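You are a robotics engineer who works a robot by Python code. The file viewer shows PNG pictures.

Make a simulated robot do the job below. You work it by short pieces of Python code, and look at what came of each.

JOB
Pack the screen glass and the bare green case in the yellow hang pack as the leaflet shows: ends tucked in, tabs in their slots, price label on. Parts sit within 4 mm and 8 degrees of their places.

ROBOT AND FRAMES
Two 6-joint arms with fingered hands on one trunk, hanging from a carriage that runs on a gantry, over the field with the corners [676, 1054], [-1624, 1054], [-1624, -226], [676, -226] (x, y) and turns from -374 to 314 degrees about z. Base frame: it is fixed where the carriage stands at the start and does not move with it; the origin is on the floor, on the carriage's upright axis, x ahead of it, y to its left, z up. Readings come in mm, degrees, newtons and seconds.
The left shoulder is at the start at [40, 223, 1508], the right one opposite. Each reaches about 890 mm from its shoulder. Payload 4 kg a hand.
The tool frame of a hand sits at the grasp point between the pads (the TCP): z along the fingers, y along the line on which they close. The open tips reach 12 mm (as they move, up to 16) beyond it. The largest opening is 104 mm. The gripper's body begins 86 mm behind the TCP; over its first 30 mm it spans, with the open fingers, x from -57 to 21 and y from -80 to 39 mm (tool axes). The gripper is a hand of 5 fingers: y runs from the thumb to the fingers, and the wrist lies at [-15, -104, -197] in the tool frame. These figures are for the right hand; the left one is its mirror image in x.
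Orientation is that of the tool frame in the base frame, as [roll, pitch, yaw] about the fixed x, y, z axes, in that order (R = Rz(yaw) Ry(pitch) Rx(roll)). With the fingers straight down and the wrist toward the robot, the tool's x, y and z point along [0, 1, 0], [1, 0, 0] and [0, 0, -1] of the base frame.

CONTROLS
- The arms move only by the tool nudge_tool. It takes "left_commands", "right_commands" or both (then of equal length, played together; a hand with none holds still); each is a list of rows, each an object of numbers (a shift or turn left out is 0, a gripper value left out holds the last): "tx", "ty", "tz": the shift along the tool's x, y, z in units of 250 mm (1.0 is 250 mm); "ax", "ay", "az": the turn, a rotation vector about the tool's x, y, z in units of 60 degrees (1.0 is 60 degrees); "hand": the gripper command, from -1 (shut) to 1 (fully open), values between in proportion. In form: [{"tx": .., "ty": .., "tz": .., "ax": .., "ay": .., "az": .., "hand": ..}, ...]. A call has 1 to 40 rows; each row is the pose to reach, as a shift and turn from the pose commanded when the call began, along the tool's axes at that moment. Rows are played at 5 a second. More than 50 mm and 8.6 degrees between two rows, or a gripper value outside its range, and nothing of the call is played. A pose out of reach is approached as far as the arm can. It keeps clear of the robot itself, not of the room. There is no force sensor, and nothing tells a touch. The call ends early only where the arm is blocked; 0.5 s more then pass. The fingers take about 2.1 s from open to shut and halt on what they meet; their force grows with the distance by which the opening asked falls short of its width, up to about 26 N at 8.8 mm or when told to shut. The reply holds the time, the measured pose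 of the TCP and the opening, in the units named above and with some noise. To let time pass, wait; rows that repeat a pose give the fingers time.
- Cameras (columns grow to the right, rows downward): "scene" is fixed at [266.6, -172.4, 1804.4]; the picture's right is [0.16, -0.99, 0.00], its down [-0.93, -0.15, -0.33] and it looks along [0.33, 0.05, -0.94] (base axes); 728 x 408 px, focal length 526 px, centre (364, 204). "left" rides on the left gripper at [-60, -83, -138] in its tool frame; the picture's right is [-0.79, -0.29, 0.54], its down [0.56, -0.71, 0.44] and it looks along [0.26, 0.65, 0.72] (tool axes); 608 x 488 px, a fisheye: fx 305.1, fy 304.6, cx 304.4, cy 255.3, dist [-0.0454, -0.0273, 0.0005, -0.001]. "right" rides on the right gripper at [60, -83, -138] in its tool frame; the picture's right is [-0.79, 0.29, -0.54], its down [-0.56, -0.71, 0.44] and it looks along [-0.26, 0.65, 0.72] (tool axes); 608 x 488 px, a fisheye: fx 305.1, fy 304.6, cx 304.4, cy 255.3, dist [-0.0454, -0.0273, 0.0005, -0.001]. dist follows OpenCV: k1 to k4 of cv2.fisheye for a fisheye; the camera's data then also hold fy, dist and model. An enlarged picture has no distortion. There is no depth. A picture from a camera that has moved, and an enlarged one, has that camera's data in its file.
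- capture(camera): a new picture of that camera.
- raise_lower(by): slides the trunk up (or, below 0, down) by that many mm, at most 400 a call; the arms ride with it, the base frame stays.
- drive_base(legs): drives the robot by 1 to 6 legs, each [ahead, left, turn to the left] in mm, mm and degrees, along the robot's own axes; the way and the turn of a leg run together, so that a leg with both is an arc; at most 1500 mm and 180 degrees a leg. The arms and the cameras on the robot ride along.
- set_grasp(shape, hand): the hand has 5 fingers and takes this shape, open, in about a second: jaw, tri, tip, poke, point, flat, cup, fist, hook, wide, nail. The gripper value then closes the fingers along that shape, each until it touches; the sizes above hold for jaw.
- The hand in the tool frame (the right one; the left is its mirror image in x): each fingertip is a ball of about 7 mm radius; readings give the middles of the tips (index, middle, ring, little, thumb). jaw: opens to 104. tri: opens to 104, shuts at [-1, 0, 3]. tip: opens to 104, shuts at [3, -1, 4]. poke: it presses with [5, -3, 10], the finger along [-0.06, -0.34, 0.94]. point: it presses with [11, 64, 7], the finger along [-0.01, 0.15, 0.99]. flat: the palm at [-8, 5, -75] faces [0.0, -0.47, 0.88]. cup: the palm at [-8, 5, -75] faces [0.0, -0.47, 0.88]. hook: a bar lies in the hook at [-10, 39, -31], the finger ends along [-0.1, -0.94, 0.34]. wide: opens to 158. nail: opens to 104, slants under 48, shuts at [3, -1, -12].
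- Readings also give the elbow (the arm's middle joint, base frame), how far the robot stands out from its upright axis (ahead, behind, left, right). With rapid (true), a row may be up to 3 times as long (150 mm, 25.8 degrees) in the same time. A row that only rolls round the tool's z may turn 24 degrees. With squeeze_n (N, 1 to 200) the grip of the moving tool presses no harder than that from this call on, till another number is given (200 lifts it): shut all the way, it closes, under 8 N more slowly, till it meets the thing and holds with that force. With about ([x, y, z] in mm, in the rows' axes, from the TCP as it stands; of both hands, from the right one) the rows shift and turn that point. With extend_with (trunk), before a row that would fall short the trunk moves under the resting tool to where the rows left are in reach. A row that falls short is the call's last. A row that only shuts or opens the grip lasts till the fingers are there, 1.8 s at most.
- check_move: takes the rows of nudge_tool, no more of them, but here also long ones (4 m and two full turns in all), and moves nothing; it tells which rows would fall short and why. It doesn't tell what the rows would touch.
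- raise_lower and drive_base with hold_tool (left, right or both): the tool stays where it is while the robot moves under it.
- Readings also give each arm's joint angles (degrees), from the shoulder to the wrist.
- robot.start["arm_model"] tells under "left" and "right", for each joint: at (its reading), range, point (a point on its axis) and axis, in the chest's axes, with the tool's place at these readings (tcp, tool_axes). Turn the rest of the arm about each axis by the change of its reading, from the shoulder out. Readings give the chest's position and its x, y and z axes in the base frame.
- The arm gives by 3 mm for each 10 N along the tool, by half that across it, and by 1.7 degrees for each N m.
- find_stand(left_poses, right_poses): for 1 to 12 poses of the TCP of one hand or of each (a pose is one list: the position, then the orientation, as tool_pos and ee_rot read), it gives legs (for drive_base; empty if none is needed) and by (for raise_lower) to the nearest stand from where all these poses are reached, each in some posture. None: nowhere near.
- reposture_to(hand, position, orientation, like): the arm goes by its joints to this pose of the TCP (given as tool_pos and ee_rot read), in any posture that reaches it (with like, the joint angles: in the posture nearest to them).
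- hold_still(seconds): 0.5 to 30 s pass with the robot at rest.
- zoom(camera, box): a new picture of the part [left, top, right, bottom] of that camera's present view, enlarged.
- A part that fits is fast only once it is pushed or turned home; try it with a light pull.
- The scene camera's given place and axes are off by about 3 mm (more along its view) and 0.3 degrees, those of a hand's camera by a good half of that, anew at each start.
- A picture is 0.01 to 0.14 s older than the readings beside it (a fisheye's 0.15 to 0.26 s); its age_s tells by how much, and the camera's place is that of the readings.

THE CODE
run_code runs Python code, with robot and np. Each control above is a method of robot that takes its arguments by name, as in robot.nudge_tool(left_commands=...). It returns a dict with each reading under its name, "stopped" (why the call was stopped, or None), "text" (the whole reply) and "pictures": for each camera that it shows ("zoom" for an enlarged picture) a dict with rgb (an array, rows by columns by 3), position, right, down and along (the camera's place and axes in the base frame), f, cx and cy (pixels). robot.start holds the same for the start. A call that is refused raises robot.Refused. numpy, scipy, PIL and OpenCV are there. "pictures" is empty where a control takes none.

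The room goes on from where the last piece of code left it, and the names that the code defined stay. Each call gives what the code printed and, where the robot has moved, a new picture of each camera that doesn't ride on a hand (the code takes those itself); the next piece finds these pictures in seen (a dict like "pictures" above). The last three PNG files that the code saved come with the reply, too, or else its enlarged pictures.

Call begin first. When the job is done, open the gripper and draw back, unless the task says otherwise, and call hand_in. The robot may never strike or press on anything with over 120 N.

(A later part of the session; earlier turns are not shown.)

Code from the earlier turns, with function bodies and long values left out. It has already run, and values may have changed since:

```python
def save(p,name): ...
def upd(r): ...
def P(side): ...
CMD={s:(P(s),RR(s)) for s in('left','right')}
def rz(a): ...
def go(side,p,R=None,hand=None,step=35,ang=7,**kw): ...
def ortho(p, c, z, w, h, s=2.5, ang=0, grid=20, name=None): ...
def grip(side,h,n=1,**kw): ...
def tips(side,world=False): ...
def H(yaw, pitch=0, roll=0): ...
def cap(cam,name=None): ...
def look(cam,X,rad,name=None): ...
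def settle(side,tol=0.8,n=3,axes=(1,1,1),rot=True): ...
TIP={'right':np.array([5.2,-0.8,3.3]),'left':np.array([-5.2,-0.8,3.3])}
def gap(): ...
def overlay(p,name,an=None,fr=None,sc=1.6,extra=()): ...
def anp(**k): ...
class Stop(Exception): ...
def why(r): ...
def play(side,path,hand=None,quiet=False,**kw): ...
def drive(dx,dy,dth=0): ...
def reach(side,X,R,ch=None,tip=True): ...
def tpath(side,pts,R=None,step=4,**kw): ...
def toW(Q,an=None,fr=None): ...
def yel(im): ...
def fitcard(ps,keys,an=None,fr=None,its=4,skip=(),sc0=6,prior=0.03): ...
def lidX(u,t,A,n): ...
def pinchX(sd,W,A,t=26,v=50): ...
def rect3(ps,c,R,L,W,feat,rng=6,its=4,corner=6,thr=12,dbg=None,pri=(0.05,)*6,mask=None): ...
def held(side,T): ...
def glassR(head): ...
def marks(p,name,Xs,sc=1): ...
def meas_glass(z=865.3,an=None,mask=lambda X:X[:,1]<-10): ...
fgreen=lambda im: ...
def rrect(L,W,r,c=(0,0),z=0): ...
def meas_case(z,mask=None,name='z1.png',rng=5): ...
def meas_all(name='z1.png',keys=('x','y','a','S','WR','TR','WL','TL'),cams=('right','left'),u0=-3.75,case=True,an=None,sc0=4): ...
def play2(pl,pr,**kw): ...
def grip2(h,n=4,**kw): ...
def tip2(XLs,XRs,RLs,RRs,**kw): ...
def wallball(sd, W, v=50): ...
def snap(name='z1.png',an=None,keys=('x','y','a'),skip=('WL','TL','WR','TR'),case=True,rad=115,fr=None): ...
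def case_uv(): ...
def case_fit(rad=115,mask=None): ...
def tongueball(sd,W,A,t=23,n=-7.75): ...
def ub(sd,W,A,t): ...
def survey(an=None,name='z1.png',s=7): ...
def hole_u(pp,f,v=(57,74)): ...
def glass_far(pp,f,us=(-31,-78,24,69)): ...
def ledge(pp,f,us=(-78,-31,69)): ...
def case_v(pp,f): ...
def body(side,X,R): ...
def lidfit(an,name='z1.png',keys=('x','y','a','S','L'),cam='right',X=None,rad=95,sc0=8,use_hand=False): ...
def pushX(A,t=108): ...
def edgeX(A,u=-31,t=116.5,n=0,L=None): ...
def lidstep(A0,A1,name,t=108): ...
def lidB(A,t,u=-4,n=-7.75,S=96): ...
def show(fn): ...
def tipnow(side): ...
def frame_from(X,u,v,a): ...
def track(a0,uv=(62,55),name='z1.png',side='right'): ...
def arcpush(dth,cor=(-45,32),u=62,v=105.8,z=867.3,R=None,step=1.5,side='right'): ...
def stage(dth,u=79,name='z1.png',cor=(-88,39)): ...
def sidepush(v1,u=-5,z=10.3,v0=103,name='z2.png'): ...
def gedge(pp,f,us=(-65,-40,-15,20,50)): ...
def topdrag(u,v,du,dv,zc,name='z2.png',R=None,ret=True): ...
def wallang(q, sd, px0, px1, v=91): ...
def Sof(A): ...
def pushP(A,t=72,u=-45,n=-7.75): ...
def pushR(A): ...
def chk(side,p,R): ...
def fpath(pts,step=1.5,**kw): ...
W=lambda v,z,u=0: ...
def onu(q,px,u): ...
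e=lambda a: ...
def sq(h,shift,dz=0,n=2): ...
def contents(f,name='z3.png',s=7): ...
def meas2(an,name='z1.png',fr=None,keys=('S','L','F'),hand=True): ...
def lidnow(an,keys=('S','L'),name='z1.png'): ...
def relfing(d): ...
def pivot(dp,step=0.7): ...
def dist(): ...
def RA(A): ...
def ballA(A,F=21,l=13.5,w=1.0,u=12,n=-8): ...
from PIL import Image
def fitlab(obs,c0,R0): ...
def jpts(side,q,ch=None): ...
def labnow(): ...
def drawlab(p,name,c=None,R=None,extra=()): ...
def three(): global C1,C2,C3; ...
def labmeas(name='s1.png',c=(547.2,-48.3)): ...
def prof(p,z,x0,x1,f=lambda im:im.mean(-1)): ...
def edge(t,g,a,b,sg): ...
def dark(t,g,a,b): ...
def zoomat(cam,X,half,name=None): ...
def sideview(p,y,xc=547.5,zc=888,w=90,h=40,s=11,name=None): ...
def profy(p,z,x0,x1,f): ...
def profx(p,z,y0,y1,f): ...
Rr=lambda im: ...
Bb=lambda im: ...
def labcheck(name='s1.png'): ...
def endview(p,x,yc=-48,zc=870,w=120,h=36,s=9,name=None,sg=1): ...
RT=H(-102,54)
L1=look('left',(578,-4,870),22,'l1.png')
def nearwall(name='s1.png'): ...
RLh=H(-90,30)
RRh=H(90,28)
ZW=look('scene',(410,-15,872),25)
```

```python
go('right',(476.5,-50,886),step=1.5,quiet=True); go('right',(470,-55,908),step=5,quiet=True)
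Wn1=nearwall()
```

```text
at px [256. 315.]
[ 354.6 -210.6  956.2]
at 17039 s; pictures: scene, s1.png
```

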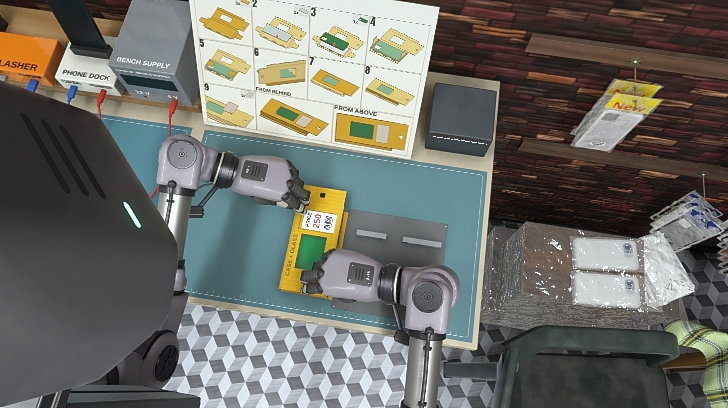

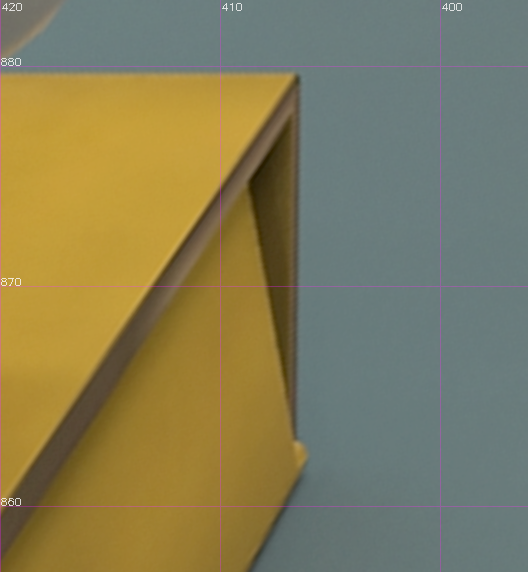

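```python
go('right',(430,-130,930),H(90,35),step=10,quiet=True)
upd(robot.hold_still(seconds=0.6))
Q1=zoomat('left',(450,-55,877),40,'l1.png'); print(Q1['position'])
im=ortho(Q1,(452,-50),879.3,70,24,s=12,grid=10); Image.fromarray((255*(im/255.)**0.6).astype(np.uint8)).save('s1.png')
```

```text
at px [453. 209.]
[501.  128.8 966.8]
at 17044 s; pictures: scene, l1.png, s1.png
```

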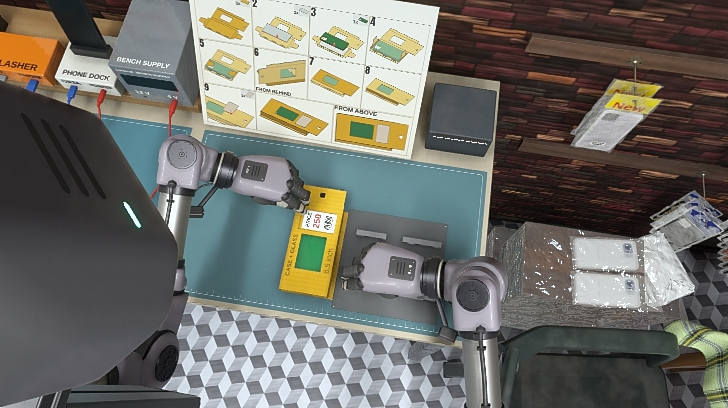

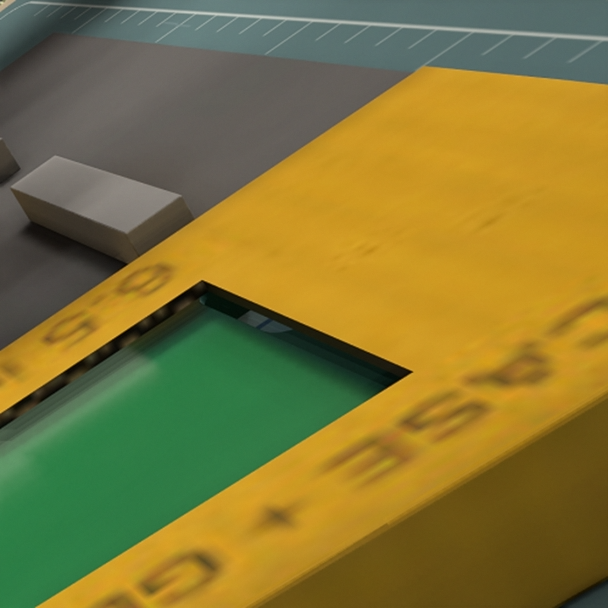

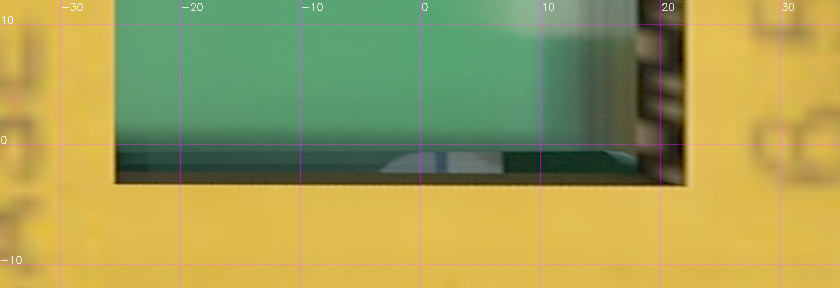

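```python
def holeedge(name='s1.png'):
    p=zoomat('left',(450,-55,877),40); im=ortho(p,(452,-50),879.3,70,24,s=12,grid=10)
    Image.fromarray((255*(im/255.)**0.6).astype(np.uint8)).save(name); print('cam',p['position'],'parallax',round(4.5*(p['position'][0]-449)/(p['position'][2]-879.3),2)); return p
go('right',(490,-50,905),RRh,step=8,quiet=True)
go('left',(560,-14,884),step=1,quiet=True)
go('right',(490,-50,886),step=4,quiet=True); go('right',(490,-50,877.3),step=1.5,quiet=True)
upd(robot.hold_still(seconds=0.6)); print('L',P('left'),'R',P('right'),tips('right')[[0,1,4]].round(1).tolist())
for k,x in enumerate((486,482,478)):
    go('right',(x,-50,877.3),step=0.4,quiet=True); upd(robot.hold_still(seconds=0.5)); print(x,'L',P('left'),'R',P('right'),tips('right')[[0,1,4]].round(1).tolist())
    holeedge('h%d.png'%k)
```

```text
L [560.9 -13.8 890. ] R [490.8 -49.7 883.3] [[6.1, 4.9, 4.4], [-10.6, 0.2, 2.2], [0.1, 0.3, -0.9]]
486 L [563.5 -12.9 889.3] R [490.2 -51.3 882.7] [[6.1, 4.9, 4.4], [-10.6, 0.2, 2.2], [0.1, 0.3, -0.9]]
at px [453. 209.]
cam [501.4 129.5 966.7] parallax 2.7
482 L [563.  -12.8 889.1] R [484.5 -51.7 882.2] [[6.1, 4.9, 4.4], [-10.6, 0.2, 2.2], [0.1, 0.6, -0.2]]
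at px [453. 208.]
cam [500.9 129.6 966.4] parallax 2.68
478 L [561.7 -13.7 888.6] R [480.5 -50.1 882.1] [[6.1, 4.9, 4.4], [-10.6, 0.2, 2.2], [0.1, 0.6, -0.2]]
at px [453. 209.]
cam [500.4 128.8 966.6] parallax 2.65
at 17062 s; pictures: scene, h0.png, h1.png, h2.png
```

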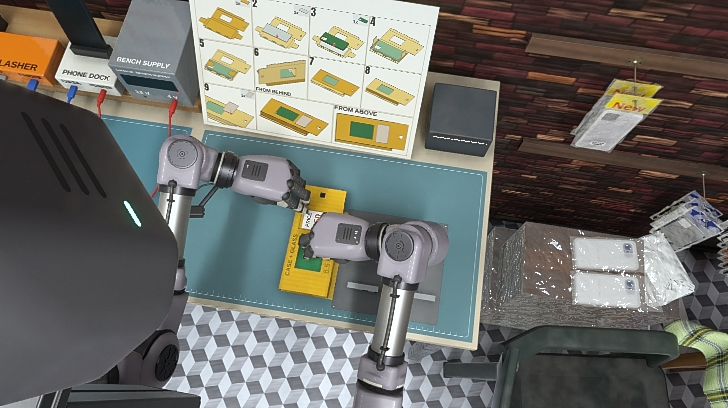

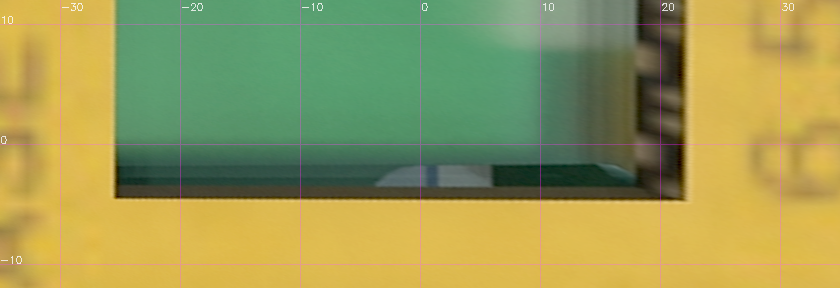

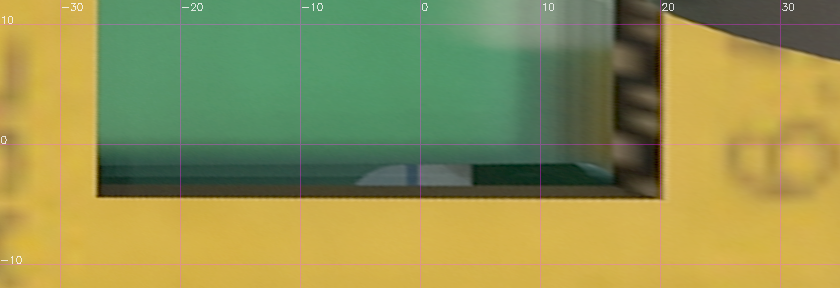

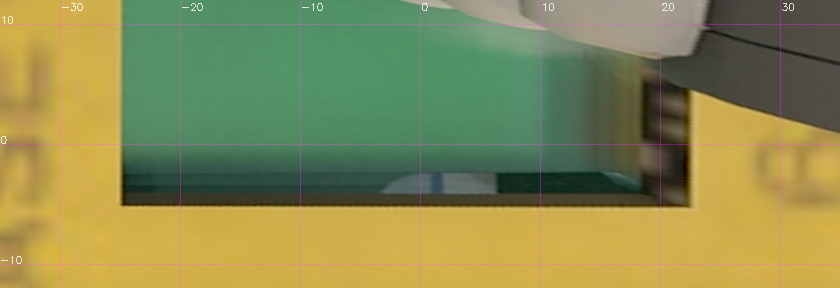

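```python
go('right',(479,-50,886),step=1.5,quiet=True); go('right',(470,-70,915),step=5,quiet=True)
go('left',(560,-14,886.5),step=1,quiet=True)
go('right',(460,-170,975),H(90,35),step=12,quiet=True)
grip('right',1,4); upd(robot.hold_still(seconds=0.5))
upd(robot.set_grasp(shape='poke',hand='right')); upd(robot.hold_still(seconds=1.0))
print(tips('right').round(1).tolist())
if tips('right')[0][1]<-4:
    upd(robot.set_grasp(shape='point',hand='right')); upd(robot.hold_still(seconds=1.0)); print(tips('right').round(1).tolist())
    upd(robot.set_grasp(shape='poke',hand='right')); upd(robot.hold_still(seconds=1.0)); print(tips('right').round(1).tolist())
```

```text
[[5.1, 0.1, 3.1], [-10.7, -3.8, -47.6], [-25.7, -8.1, -54.7], [-42.7, -10.1, -61.9], [6.2, -3.0, -40.9]]
at 17076 s; pictures: scene
```

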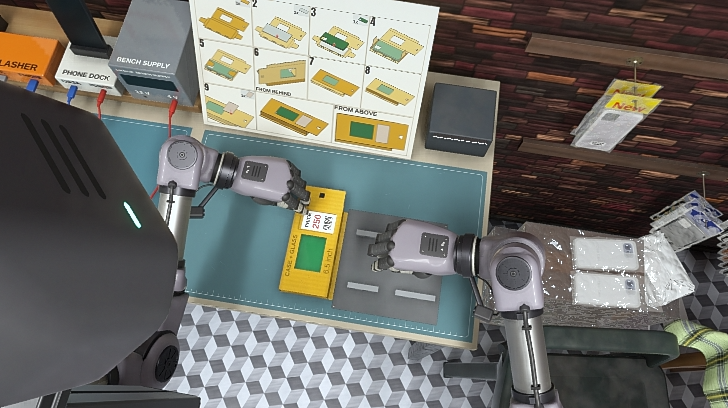

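```python
TIP['right']=np.array([5.0,0,3.0]); RP=H(90,46)
print(reach('right',(490,-48,880),RP),body('right',(490,-48,880),RP))
tpath('right',[[490,-60,915],[490,-48,895],[490,-48,885]],RP,step=8,quiet=True)
go('left',(560,-14,884.5),step=1,quiet=True)
tpath('right',[[490,-48,878.5]],RP,step=1.2,quiet=True)
upd(robot.hold_still(seconds=0.6)); print('R',tips('right',True)[0].round(1),tips('right')[0],P('right')-CMD['right'][0])
K0=look('right',(485,-48,878),30,'b2.png')
for k,x in enumerate((486,482)):
    tpath('right',[[x,-48,878.5]],RP,step=0.6,quiet=True); upd(robot.hold_still(seconds=0.5)); print(x,tips('right',True)[0].round(1),tips('right')[0],P('right')-CMD['right'][0])
    holeedge('h%d.png'%k)
```

```text
([2, 5, 0, 100, 89, -91, -79], 0.0) {'cam': [435.0, -207.0, 918.0], 'thumbbase': [475.0, -150.0, 902.0], 'thumb': [489.0, -96.0, 892.0], 'wrist': [510.0, -264.0, 944.0], 'little': [552.0, -79.0, 938.0], 'knuck': [505.0, -58.0, 931.0]}
R [488.8 -48.8 880.1] [5.1 0.1 3.1] [-1.1 -0.9  1.6]
486 [489.6 -47.5 880.8] [5.1 0.1 3.1] [3.7 0.4 2.3]
at px [451. 208.]
cam [500.3 128.8 965. ] parallax 2.7
482 [483.9 -48.9 880.9] [5.1 0.1 3.1] [ 2.  -1.   2.4]
at px [452. 208.]
cam [500.5 128.7 965.1] parallax 2.7
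at 17090 s; pictures: scene, b2.png, h0.png, h1.png
```

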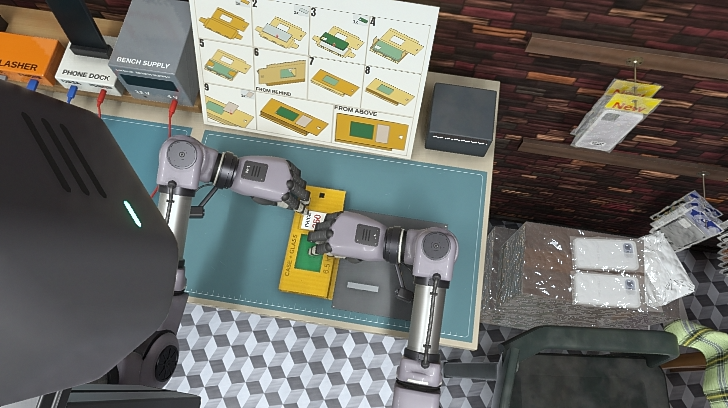

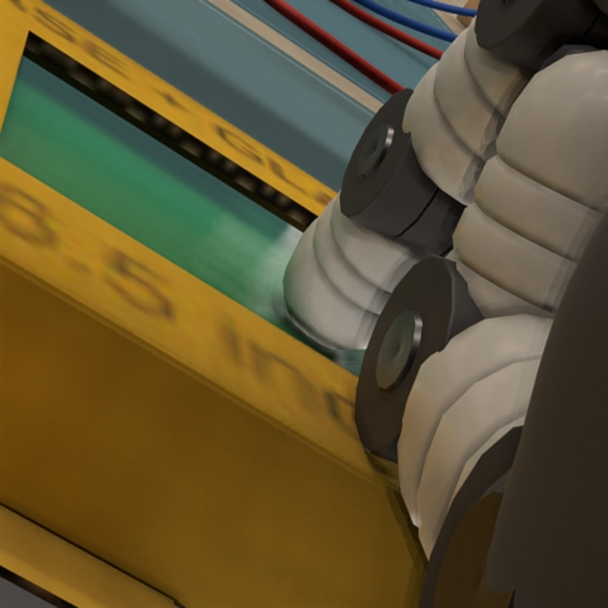

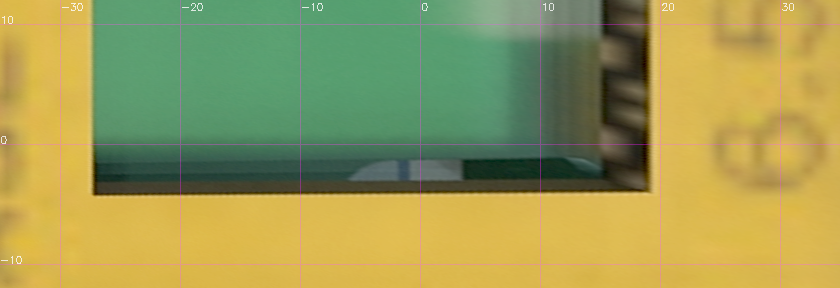

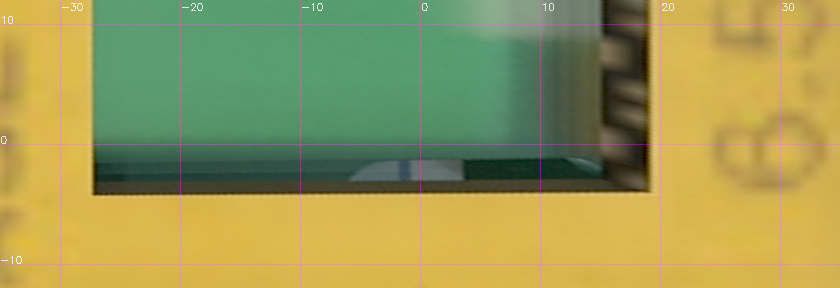

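```python
tpath('right',[[483,-48,888]],RP,step=2,quiet=True)
RP=H(90,51); print(body('right',(488,-55,879),RP))
tpath('right',[[488,-55,888]],RP,step=3,quiet=True)
tpath('right',[[488,-55,876.0]],RP,step=1.2,quiet=True)
upd(robot.hold_still(seconds=0.6)); print('R',tips('right',True)[0].round(1),tips('right')[0],P('right')-CMD['right'][0])
K0=look('right',(485,-55,878),30,'b2.png')
for k,x in enumerate((482,477)):
    tpath('right',[[x,-55,876.0]],RP,step=0.6,quiet=True); upd(robot.hold_still(seconds=0.5)); print(x,tips('right',True)[0].round(1),tips('right')[0],P('right')-CMD['right'][0])
    if k==0: holeedge('h%d.png'%k)
Q1=zoomat('left',(462,-55,880),45,'l1.png')
```

```text
{'cam': [433.0, -217.0, 903.0], 'thumbbase': [473.0, -159.0, 892.0], 'thumb': [487.0, -104.0, 887.0], 'wrist': [508.0, -276.0, 924.0], 'little': [550.0, -91.0, 934.0], 'knuck': [503.0, -70.0, 929.0]}
R [488.7 -56.5 880.2] [5.1 0.1 3.1] [ 0.8 -1.7  4.2]
482 [483.9 -58.9 879.2] [5.1 0.1 3.1] [ 2.  -4.   3.2]
at px [451. 208.]
cam [500.4 130.6 965.5] parallax 2.69
477 [480.5 -56.5 878. ] [4.6 0.2 3.3] [ 3.1 -1.9  2. ]
at px [436. 214.]
at 17101 s; pictures: scene, b2.png, h0.png, l1.png
```

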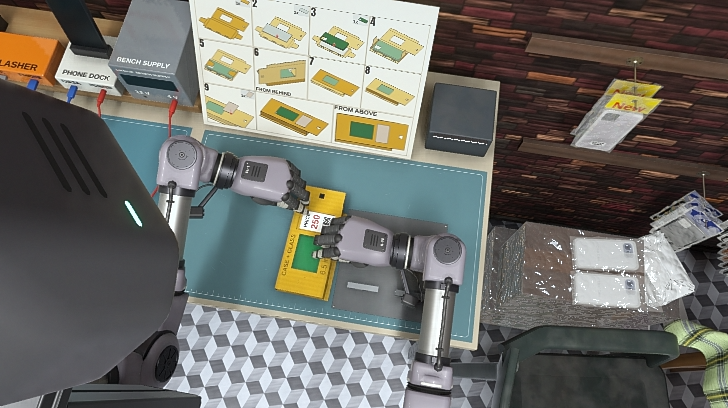

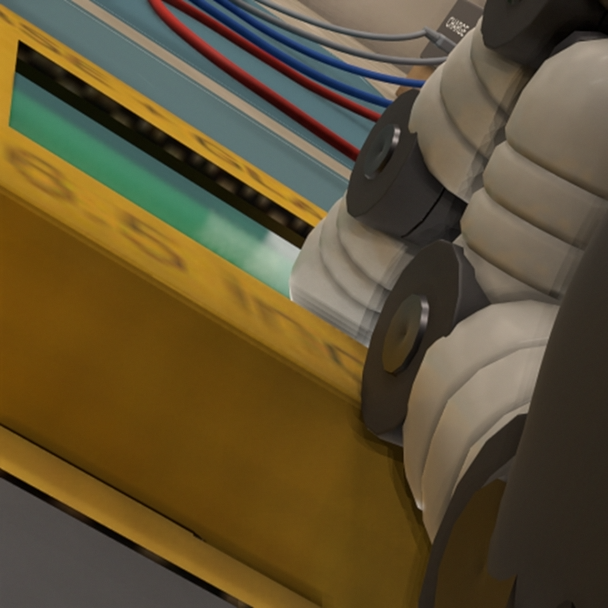

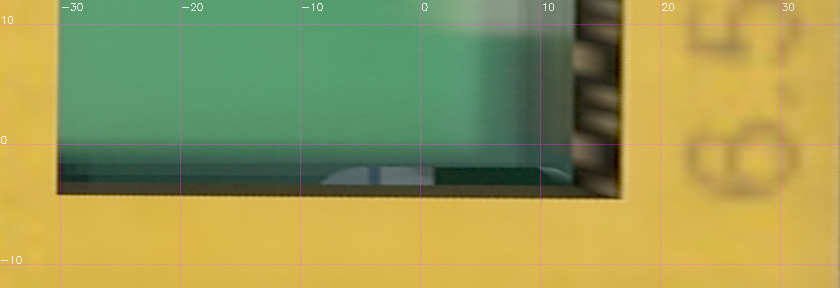

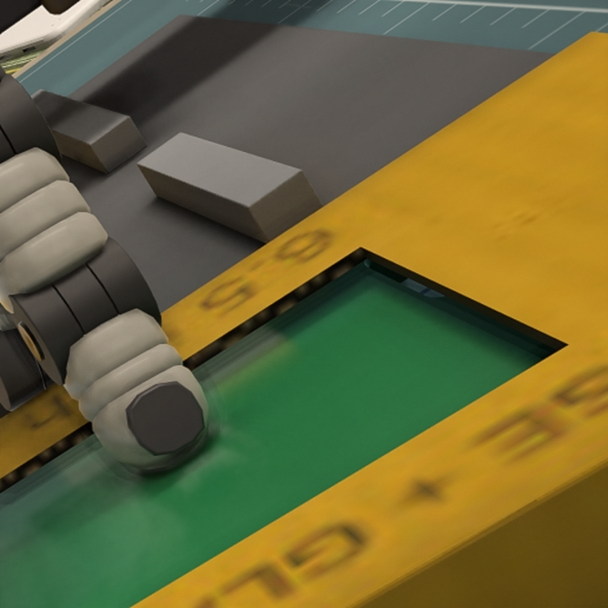

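```python
tpath('right',[[480,-55,884],[478,-58,905]],RP,step=2,quiet=True)
upd(robot.hold_still(seconds=0.5)); holeedge('h0.png')
go('left',(560,-14,893),step=2,quiet=True); go('left',(560,40,920),step=8,quiet=True)
go('right',(412,-60,905),H(90,40),step=10,quiet=True)
upd(robot.hold_still(seconds=0.8))
Wn2=zoomat('right',(403,0,870),34,'b3.png')
ZW=look('scene',(500,-48,875),115); ortho(ZW,(510,-48),879.3,130,240,s=4,grid=10,name='b2.png');
```

```text
at px [450. 209.]
cam [499.7 130.2 965.5] parallax 2.65
at px [254. 313.]
at 17113 s; pictures: scene, h0.png, b3.png, b2.png
```

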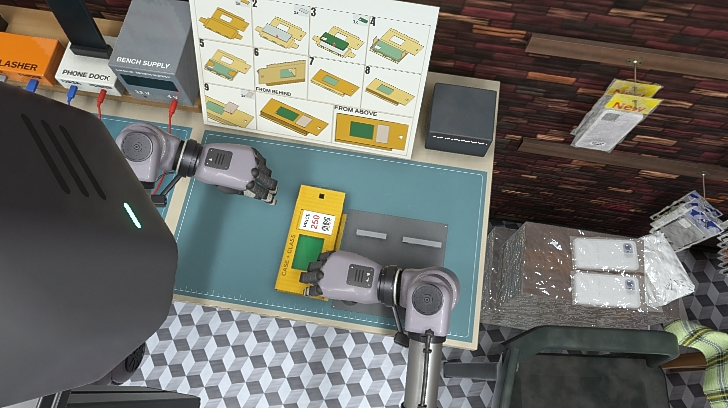

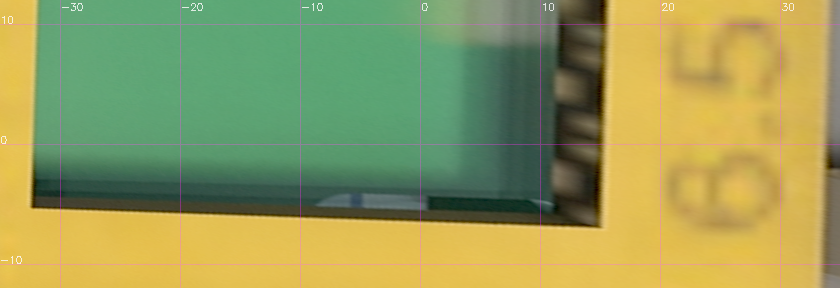

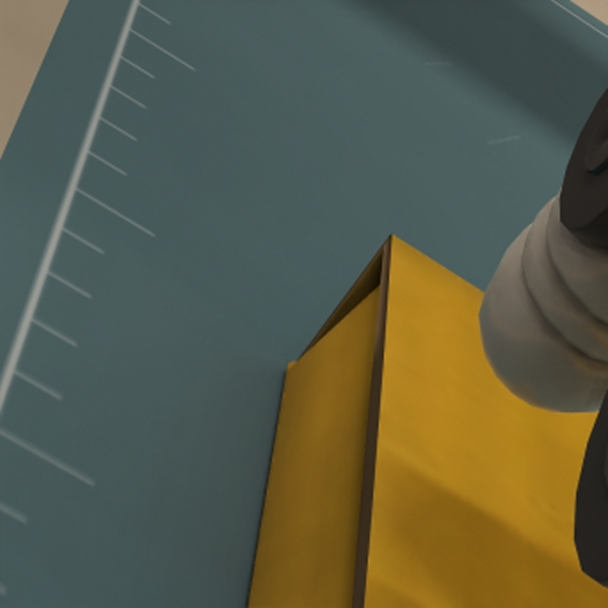

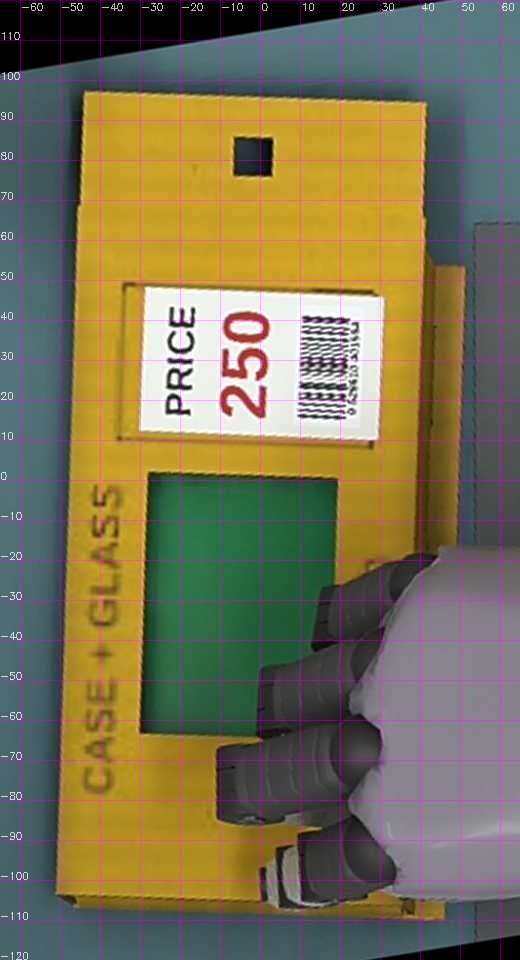

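```python
im=sideview(Wn2,1.3,xc=408,zc=870,w=24,h=26,s=22); Image.fromarray((255*(im/255.)**0.7).astype(np.uint8)).save('s1.png')
```

```text
at 17113 s; pictures: s1.png
```

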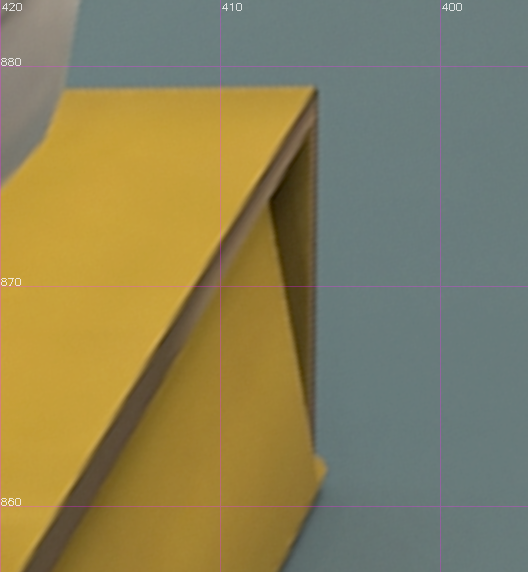

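```python
go('right',(470,-120,945),H(90,42),step=12,quiet=True)
go('left',(480,60,945),RLh,step=12,quiet=True)
drive(-35,-40,0)
tl=tips('left'); print(tl.round(1).tolist()); TIP['left']=tl[1].copy()
print(reach('left',(397,-22,878),RLh),body('left',(397,-22,878),RLh),reach('right',(486,-52,878),H(90,49)))
ZW=look('scene',(470,-48,875),90); ortho(ZW,(460,-45),879.3,130,160,s=5,grid=10,name='b2.png');
```

```text
['robot x, y, heading: [75.6, -40.3, -0.8]', 'chest position: [76.9, -38.2, 1314.6]'] []
left pos [444.8  23.6 945.7] rot [149.2   0.2  -0.6] w 0.2 err [0. 0. 0.] J [  0.5   4.1   0.  121.6  74.6 -99.4 -58.9] t 17120.3
right pos [ 435.8 -157.8  944.2] rot [ 138.    -0.2 -179.8] w 0.0 err [0. 0. 0.] J [ -2.2  22.    0.  114.9 100.2 -85.8 -67.7] t 17120.3
[[-6.3, 7.3, 5.4], [10.0, -1.7, 1.1], [27.0, -4.2, -65.1], [43.0, -6.1, -69.4], [0.3, 1.6, 1.2]]
([-11, -11, 0, 121, 59, -102, -73], 0.0) {'cam': [327.0, 118.0, 958.0], 'thumbbase': [367.0, 68.0, 927.0], 'thumb': [381.0, 19.0, 902.0], 'wrist': [402.0, 166.0, 998.0], 'little': [444.0, -10.0, 942.0], 'knuck': [397.0, -29.0, 929.0]} ([7, 0, 0, 91, 86, -91, -82], 0.0)
at 17121 s; pictures: scene, b2.png
```

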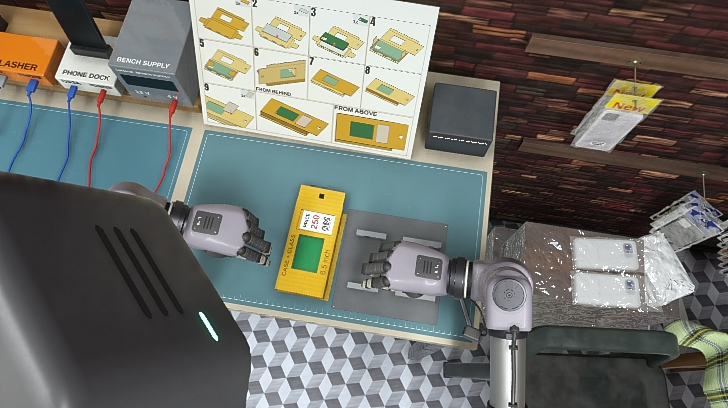

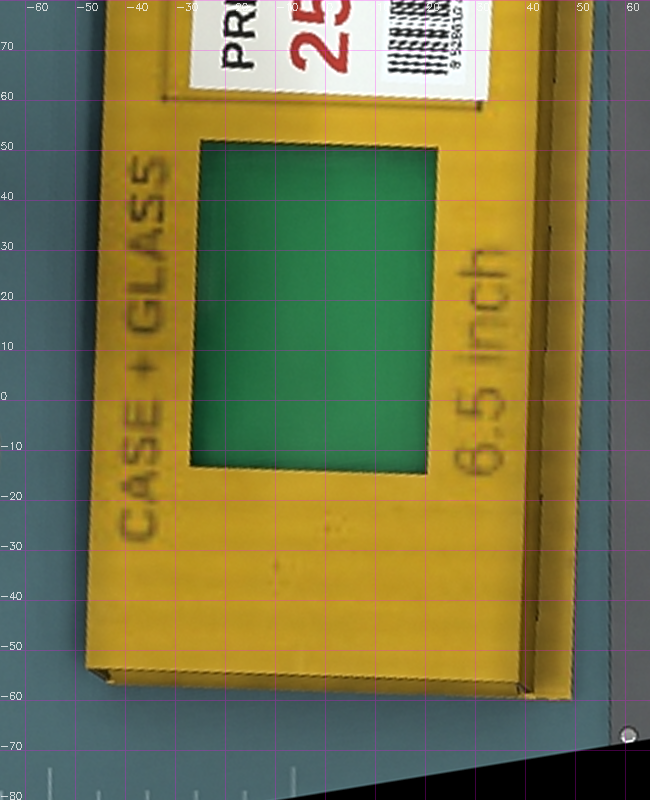

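```python
drive(0,-22,0)
RP=H(90,49)
print(reach('left',(397,-36,878.5),RLh),reach('right',(488,-47,876),RP))
tpath('left',[[385,-36,920],[388,-36,879]],RLh,step=8,quiet=True)
tpath('left',[[395.5,-36,878.8]],RLh,step=2,quiet=True); settle('left')
tpath('right',[[488,-60,925],[488,-47,900],[488,-47,886]],RP,step=8,quiet=True)
upd(robot.hold_still(seconds=0.6)); print(tips('left',True)[[0,1,4]].round(1).tolist(),tips('right',True)[0].round(1))
K0=zoomat('right',(405,-40,875),45,'b3.png'); K1=zoomat('left',(405,-40,875),50,'l1.png')
```

```text
['robot x, y, heading: [74.2, -62.1, -0.6]', 'chest position: [75.6, -62.0, 1314.1]'] []
left pos [444.    0.5 944.3] rot [149.2   0.3  -0.7] w 0.2 err [0. 0. 0.] J [  0.5   4.1   0.  121.6  74.6 -99.5 -58.9] t 17123.9
right pos [ 433.9 -181.1  946.2] rot [ 138.    -0.2 -179.8] w 0.0 err [0. 0. 0.] J [ -2.2  22.    0.  114.9 100.2 -85.8 -67.7] t 17123.9
([-11, -8, 0, 122, 61, -101, -72], 0.0) ([8, -4, 0, 90, 82, -91, -82], 0.0)
[[379.6, -44.8, 880.3], [395.9, -34.8, 879.5], [386.2, -37.8, 881.1]] [486.6 -47.2 883.2]
at px [162. 246.]
at px [291. 338.]
at 17137 s; pictures: scene, b3.png, l1.png
```

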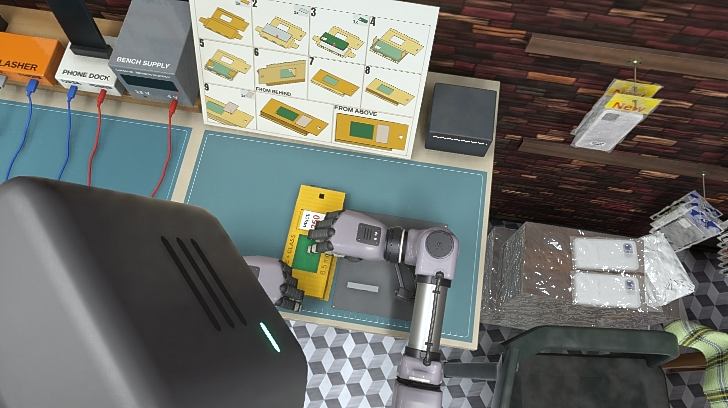

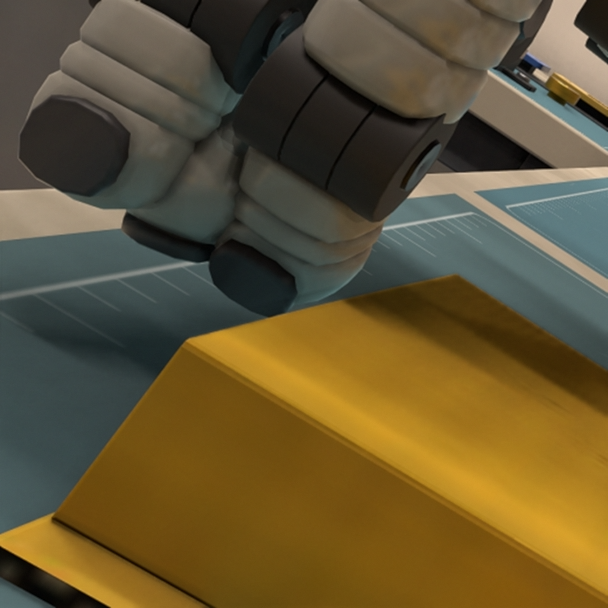

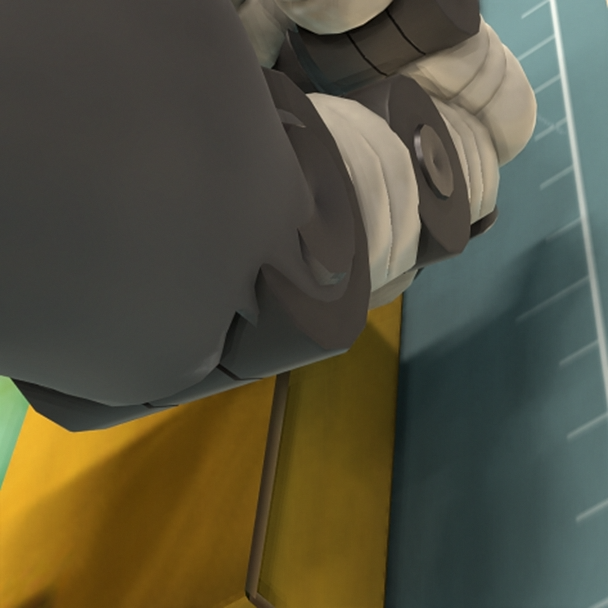

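```python
tpath('left',[[395.8,-36,877.2]],RLh,step=1,quiet=True)
tpath('right',[[488,-47,874.5]],RP,step=1.2,quiet=True)
tpath('left',[[399,-36,877.2]],RLh,step=1,quiet=True)
upd(robot.hold_still(seconds=0.5))
def rep(): print('R',tips('right',True)[0].round(1),tips('right')[0],(P('right')-CMD['right'][0]).round(1),'L',tips('left',True)[1].round(1),tips('left')[1],(P('left')-CMD['left'][0]).round(1))
rep()
for x in (484,480,476):
    tpath('right',[[x,-47,874.5]],RP,step=0.5,quiet=True); upd(robot.hold_still(seconds=0.5)); rep()
K0=zoomat('right',(405,-40,875),45,'b3.png'); K1=zoomat('left',(405,-60,872),40,'l1.png')
```

```text
R [488.9 -48.5 879.7] [ 4.9 -0.1  3.4] [ 0.8 -1.7  5.5] L [399.4 -35.4 876.7] [10.  -1.7  1.1] [ 0.4  0.5 -0.5]
R [486.8 -47.5 882. ] [ 5.8 -0.2  3.5] [ 3.6 -0.7  8. ] L [400.5 -35.  877.8] [10.  -1.7  1.1] [1.5 1.  0.6]
R [487.2 -47.2 880.7] [ 5.8 -0.2  3.5] [ 8.  -0.3  6.7] L [401.5 -35.4 878.5] [10.  -1.7  1.1] [2.5 0.6 1.3]
R [481.2 -47.1 880.6] [ 5.8 -0.2  3.5] [ 6.  -0.2  6.6] L [401.3 -35.7 878.5] [10.  -1.7  1.1] [2.3 0.3 1.3]
at px [170. 249.]
at px [302. 317.]
at 17152 s; pictures: scene, b3.png, l1.png
```

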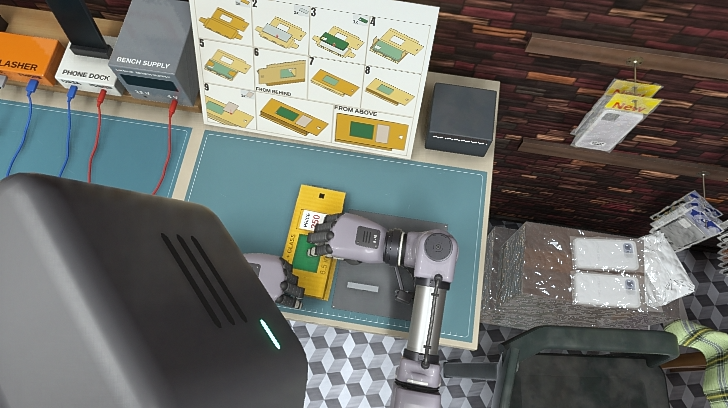

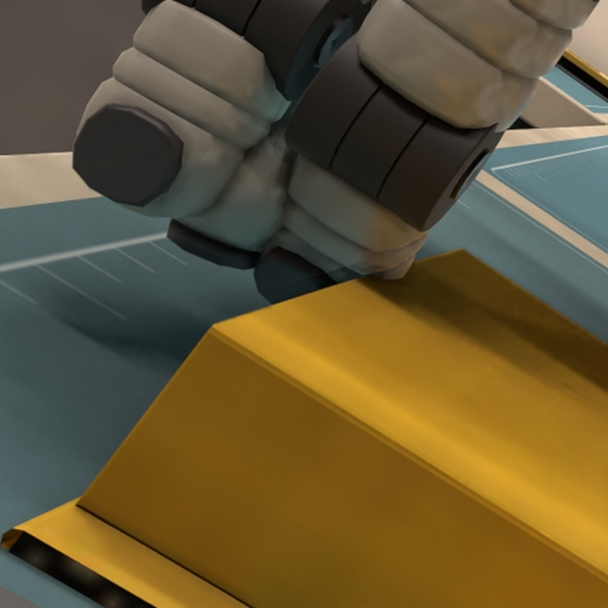

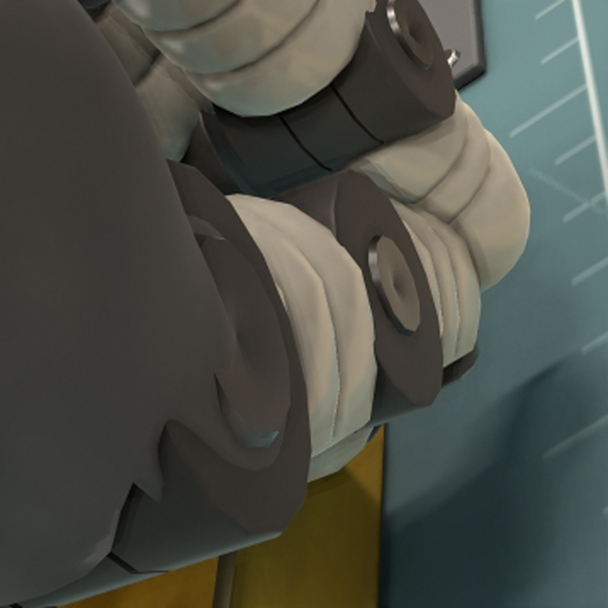

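```python
tpath('right',[[480.5,-47,876]],RP,step=1,quiet=True)
tpath('left',[[392,-36,877.5]],RLh,step=1.5,quiet=True)
tpath('right',[[481,-47,885],[480,-52,905]],RP,step=1.5,quiet=True)
tpath('left',[[388,-30,915],[440,40,935],[552,-10,915]],RLh,step=10,quiet=True)
go('right',(410,-65,905),H(90,42),step=10,quiet=True)
upd(robot.hold_still(seconds=0.8))
Wn3=zoomat('right',(403,0,870),34)
im=sideview(Wn3,1.3,xc=406,zc=870,w=24,h=26,s=22); Image.fromarray((255*(im/255.)**0.7).astype(np.uint8)).save('s1.png')
go('right',(430,-140,935),H(90,40),step=10,quiet=True)
upd(robot.hold_still(seconds=0.6)); holeedge('h0.png')
ZW=look('scene',(500,-48,875),115); ortho(ZW,(510,-48),879.3,130,240,s=4,grid=10,name='b2.png');
```

```text
at px [255. 312.]
at px [446. 249.]
cam [480.3 133.  996.6] parallax 1.2
at 17175 s; pictures: scene, s1.png, h0.png, b2.png
```

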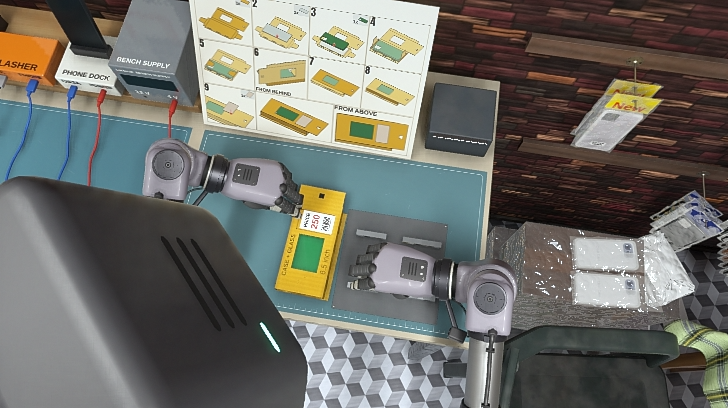

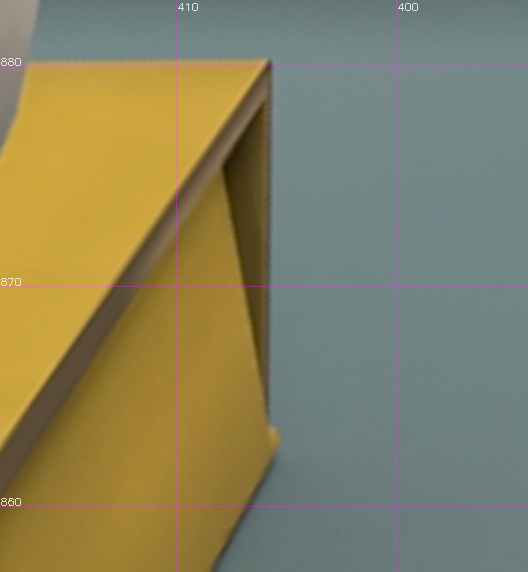

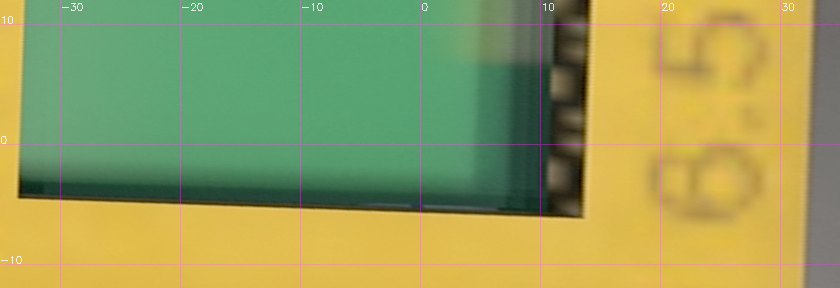

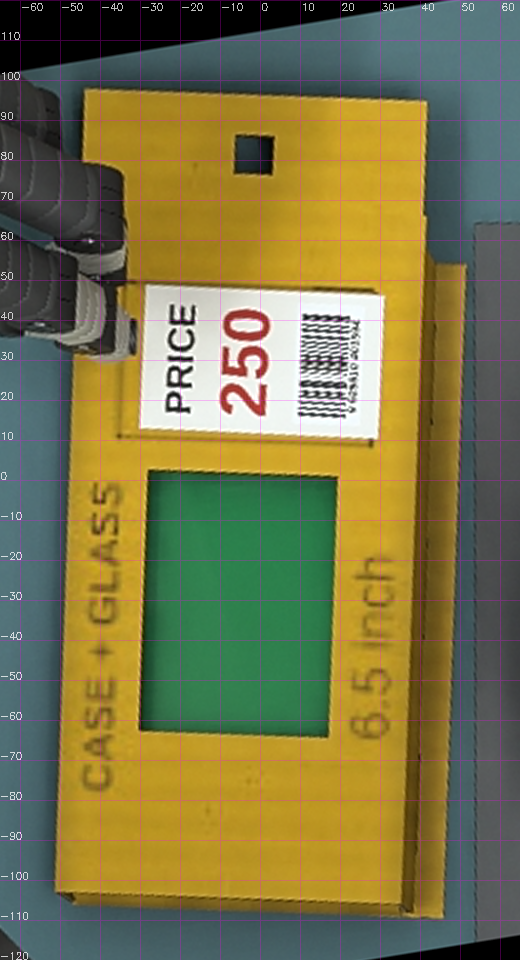

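```python
go('left',(540,90,950),RLh,step=12,quiet=True)
go('right',(520,-135,915),H(90,48),step=10,quiet=True)
upd(robot.hold_still(seconds=1.0))
T0=cap('right','a1.png'); print(T0['position'])
Ta=zoomat('right',(440,-85,866),62); Tb=zoomat('right',(490,-87,866),55)
go('right',(585,-135,915),H(90,48),step=10,quiet=True)
upd(robot.hold_still(seconds=1.0))
Tc=zoomat('right',(535,-88,866),62)
ims=[sideview(p,y,xc=x,zc=868,w=76,h=26,s=13)[:,::1] for p,y,x in ((Ta,-84.5,435),(Tb,-86.5,488),(Tc,-88,540))]
Image.fromarray((255*(np.vstack(ims)/255.)**0.7).astype(np.uint8)).save('s1.png'); save(Tc,'b3.png')
```

```text
[ 458.9 -291.6  946. ]
at px [158. 289.]
at px [215. 328.]
at px [192. 314.]
at 17186 s; pictures: scene, a1.png, s1.png, b3.png
```

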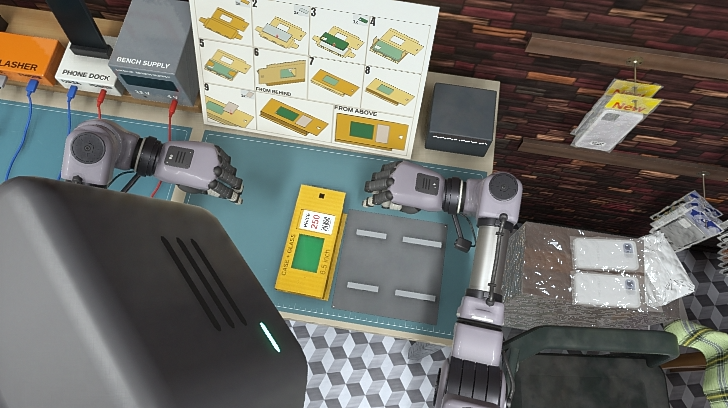

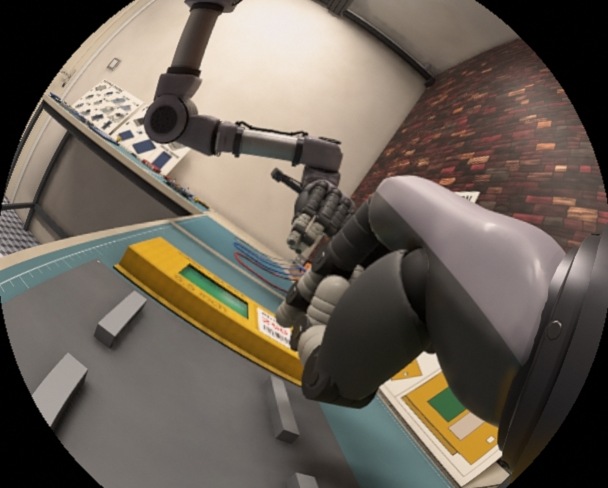

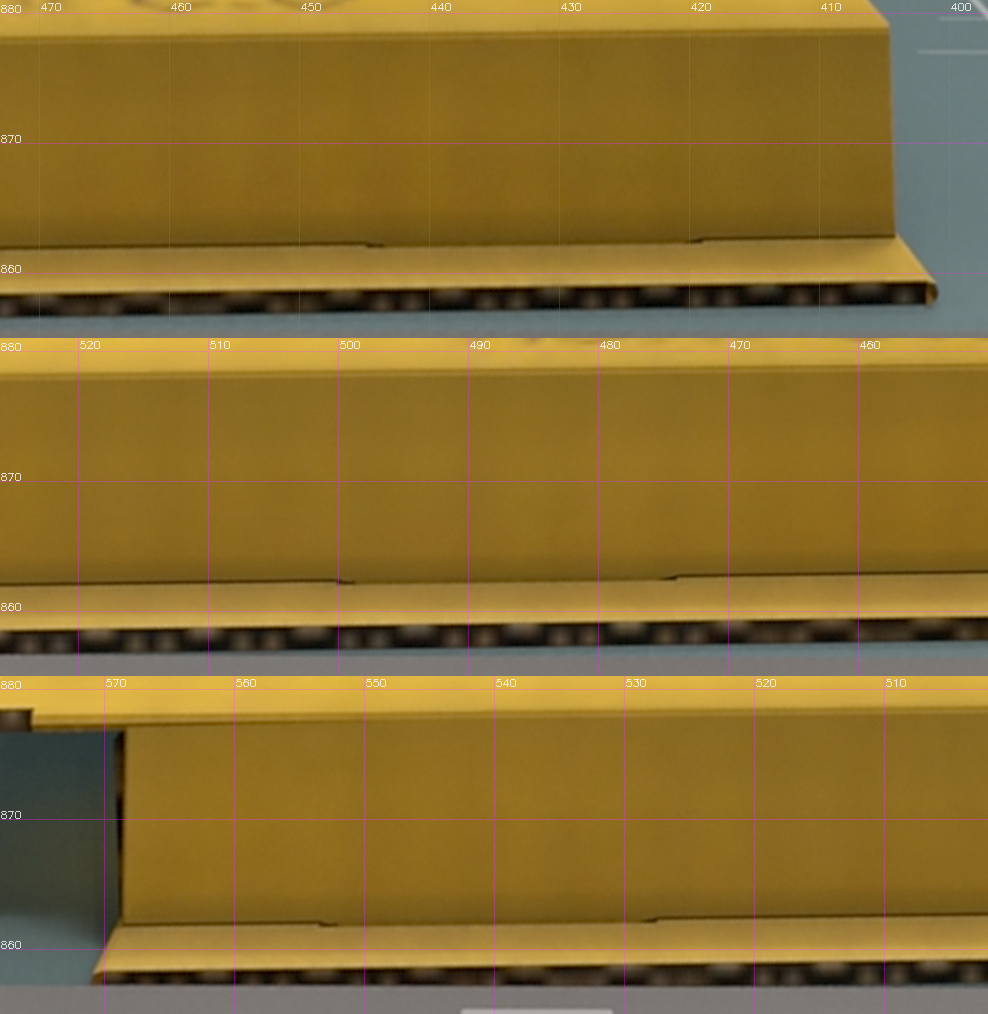

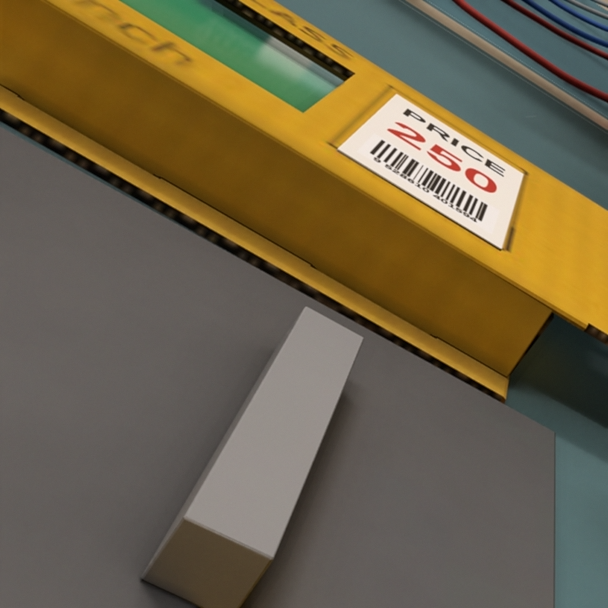

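```python
go('right',(520,-190,975),H(90,40),step=12,quiet=True)
go('left',(585,0,912),H(-90,40),step=10,quiet=True)
upd(robot.hold_still(seconds=1.0))
p=zoomat('left',(450,-55,877),36,'l1.png')
o=np.array([449,-42,879.3]); d=rz(2).apply(p['position']-o); print('cam rel',d.round(1),'parallax along',round(4.5*d[0]/d[2],2),'across',round(4.5*(d[1]+14)/d[2],2))
im=ortho(p,o,879.3,70,24,s=12,ang=-2,grid=10); Image.fromarray((255*(im/255.)**0.6).astype(np.uint8)).save('s1.png')
```

```text
at px [490. 221.]
cam rel [ 68.2 197.5  86.8] parallax along 3.54 across 10.96
at 17194 s; pictures: scene, l1.png, s1.png
```

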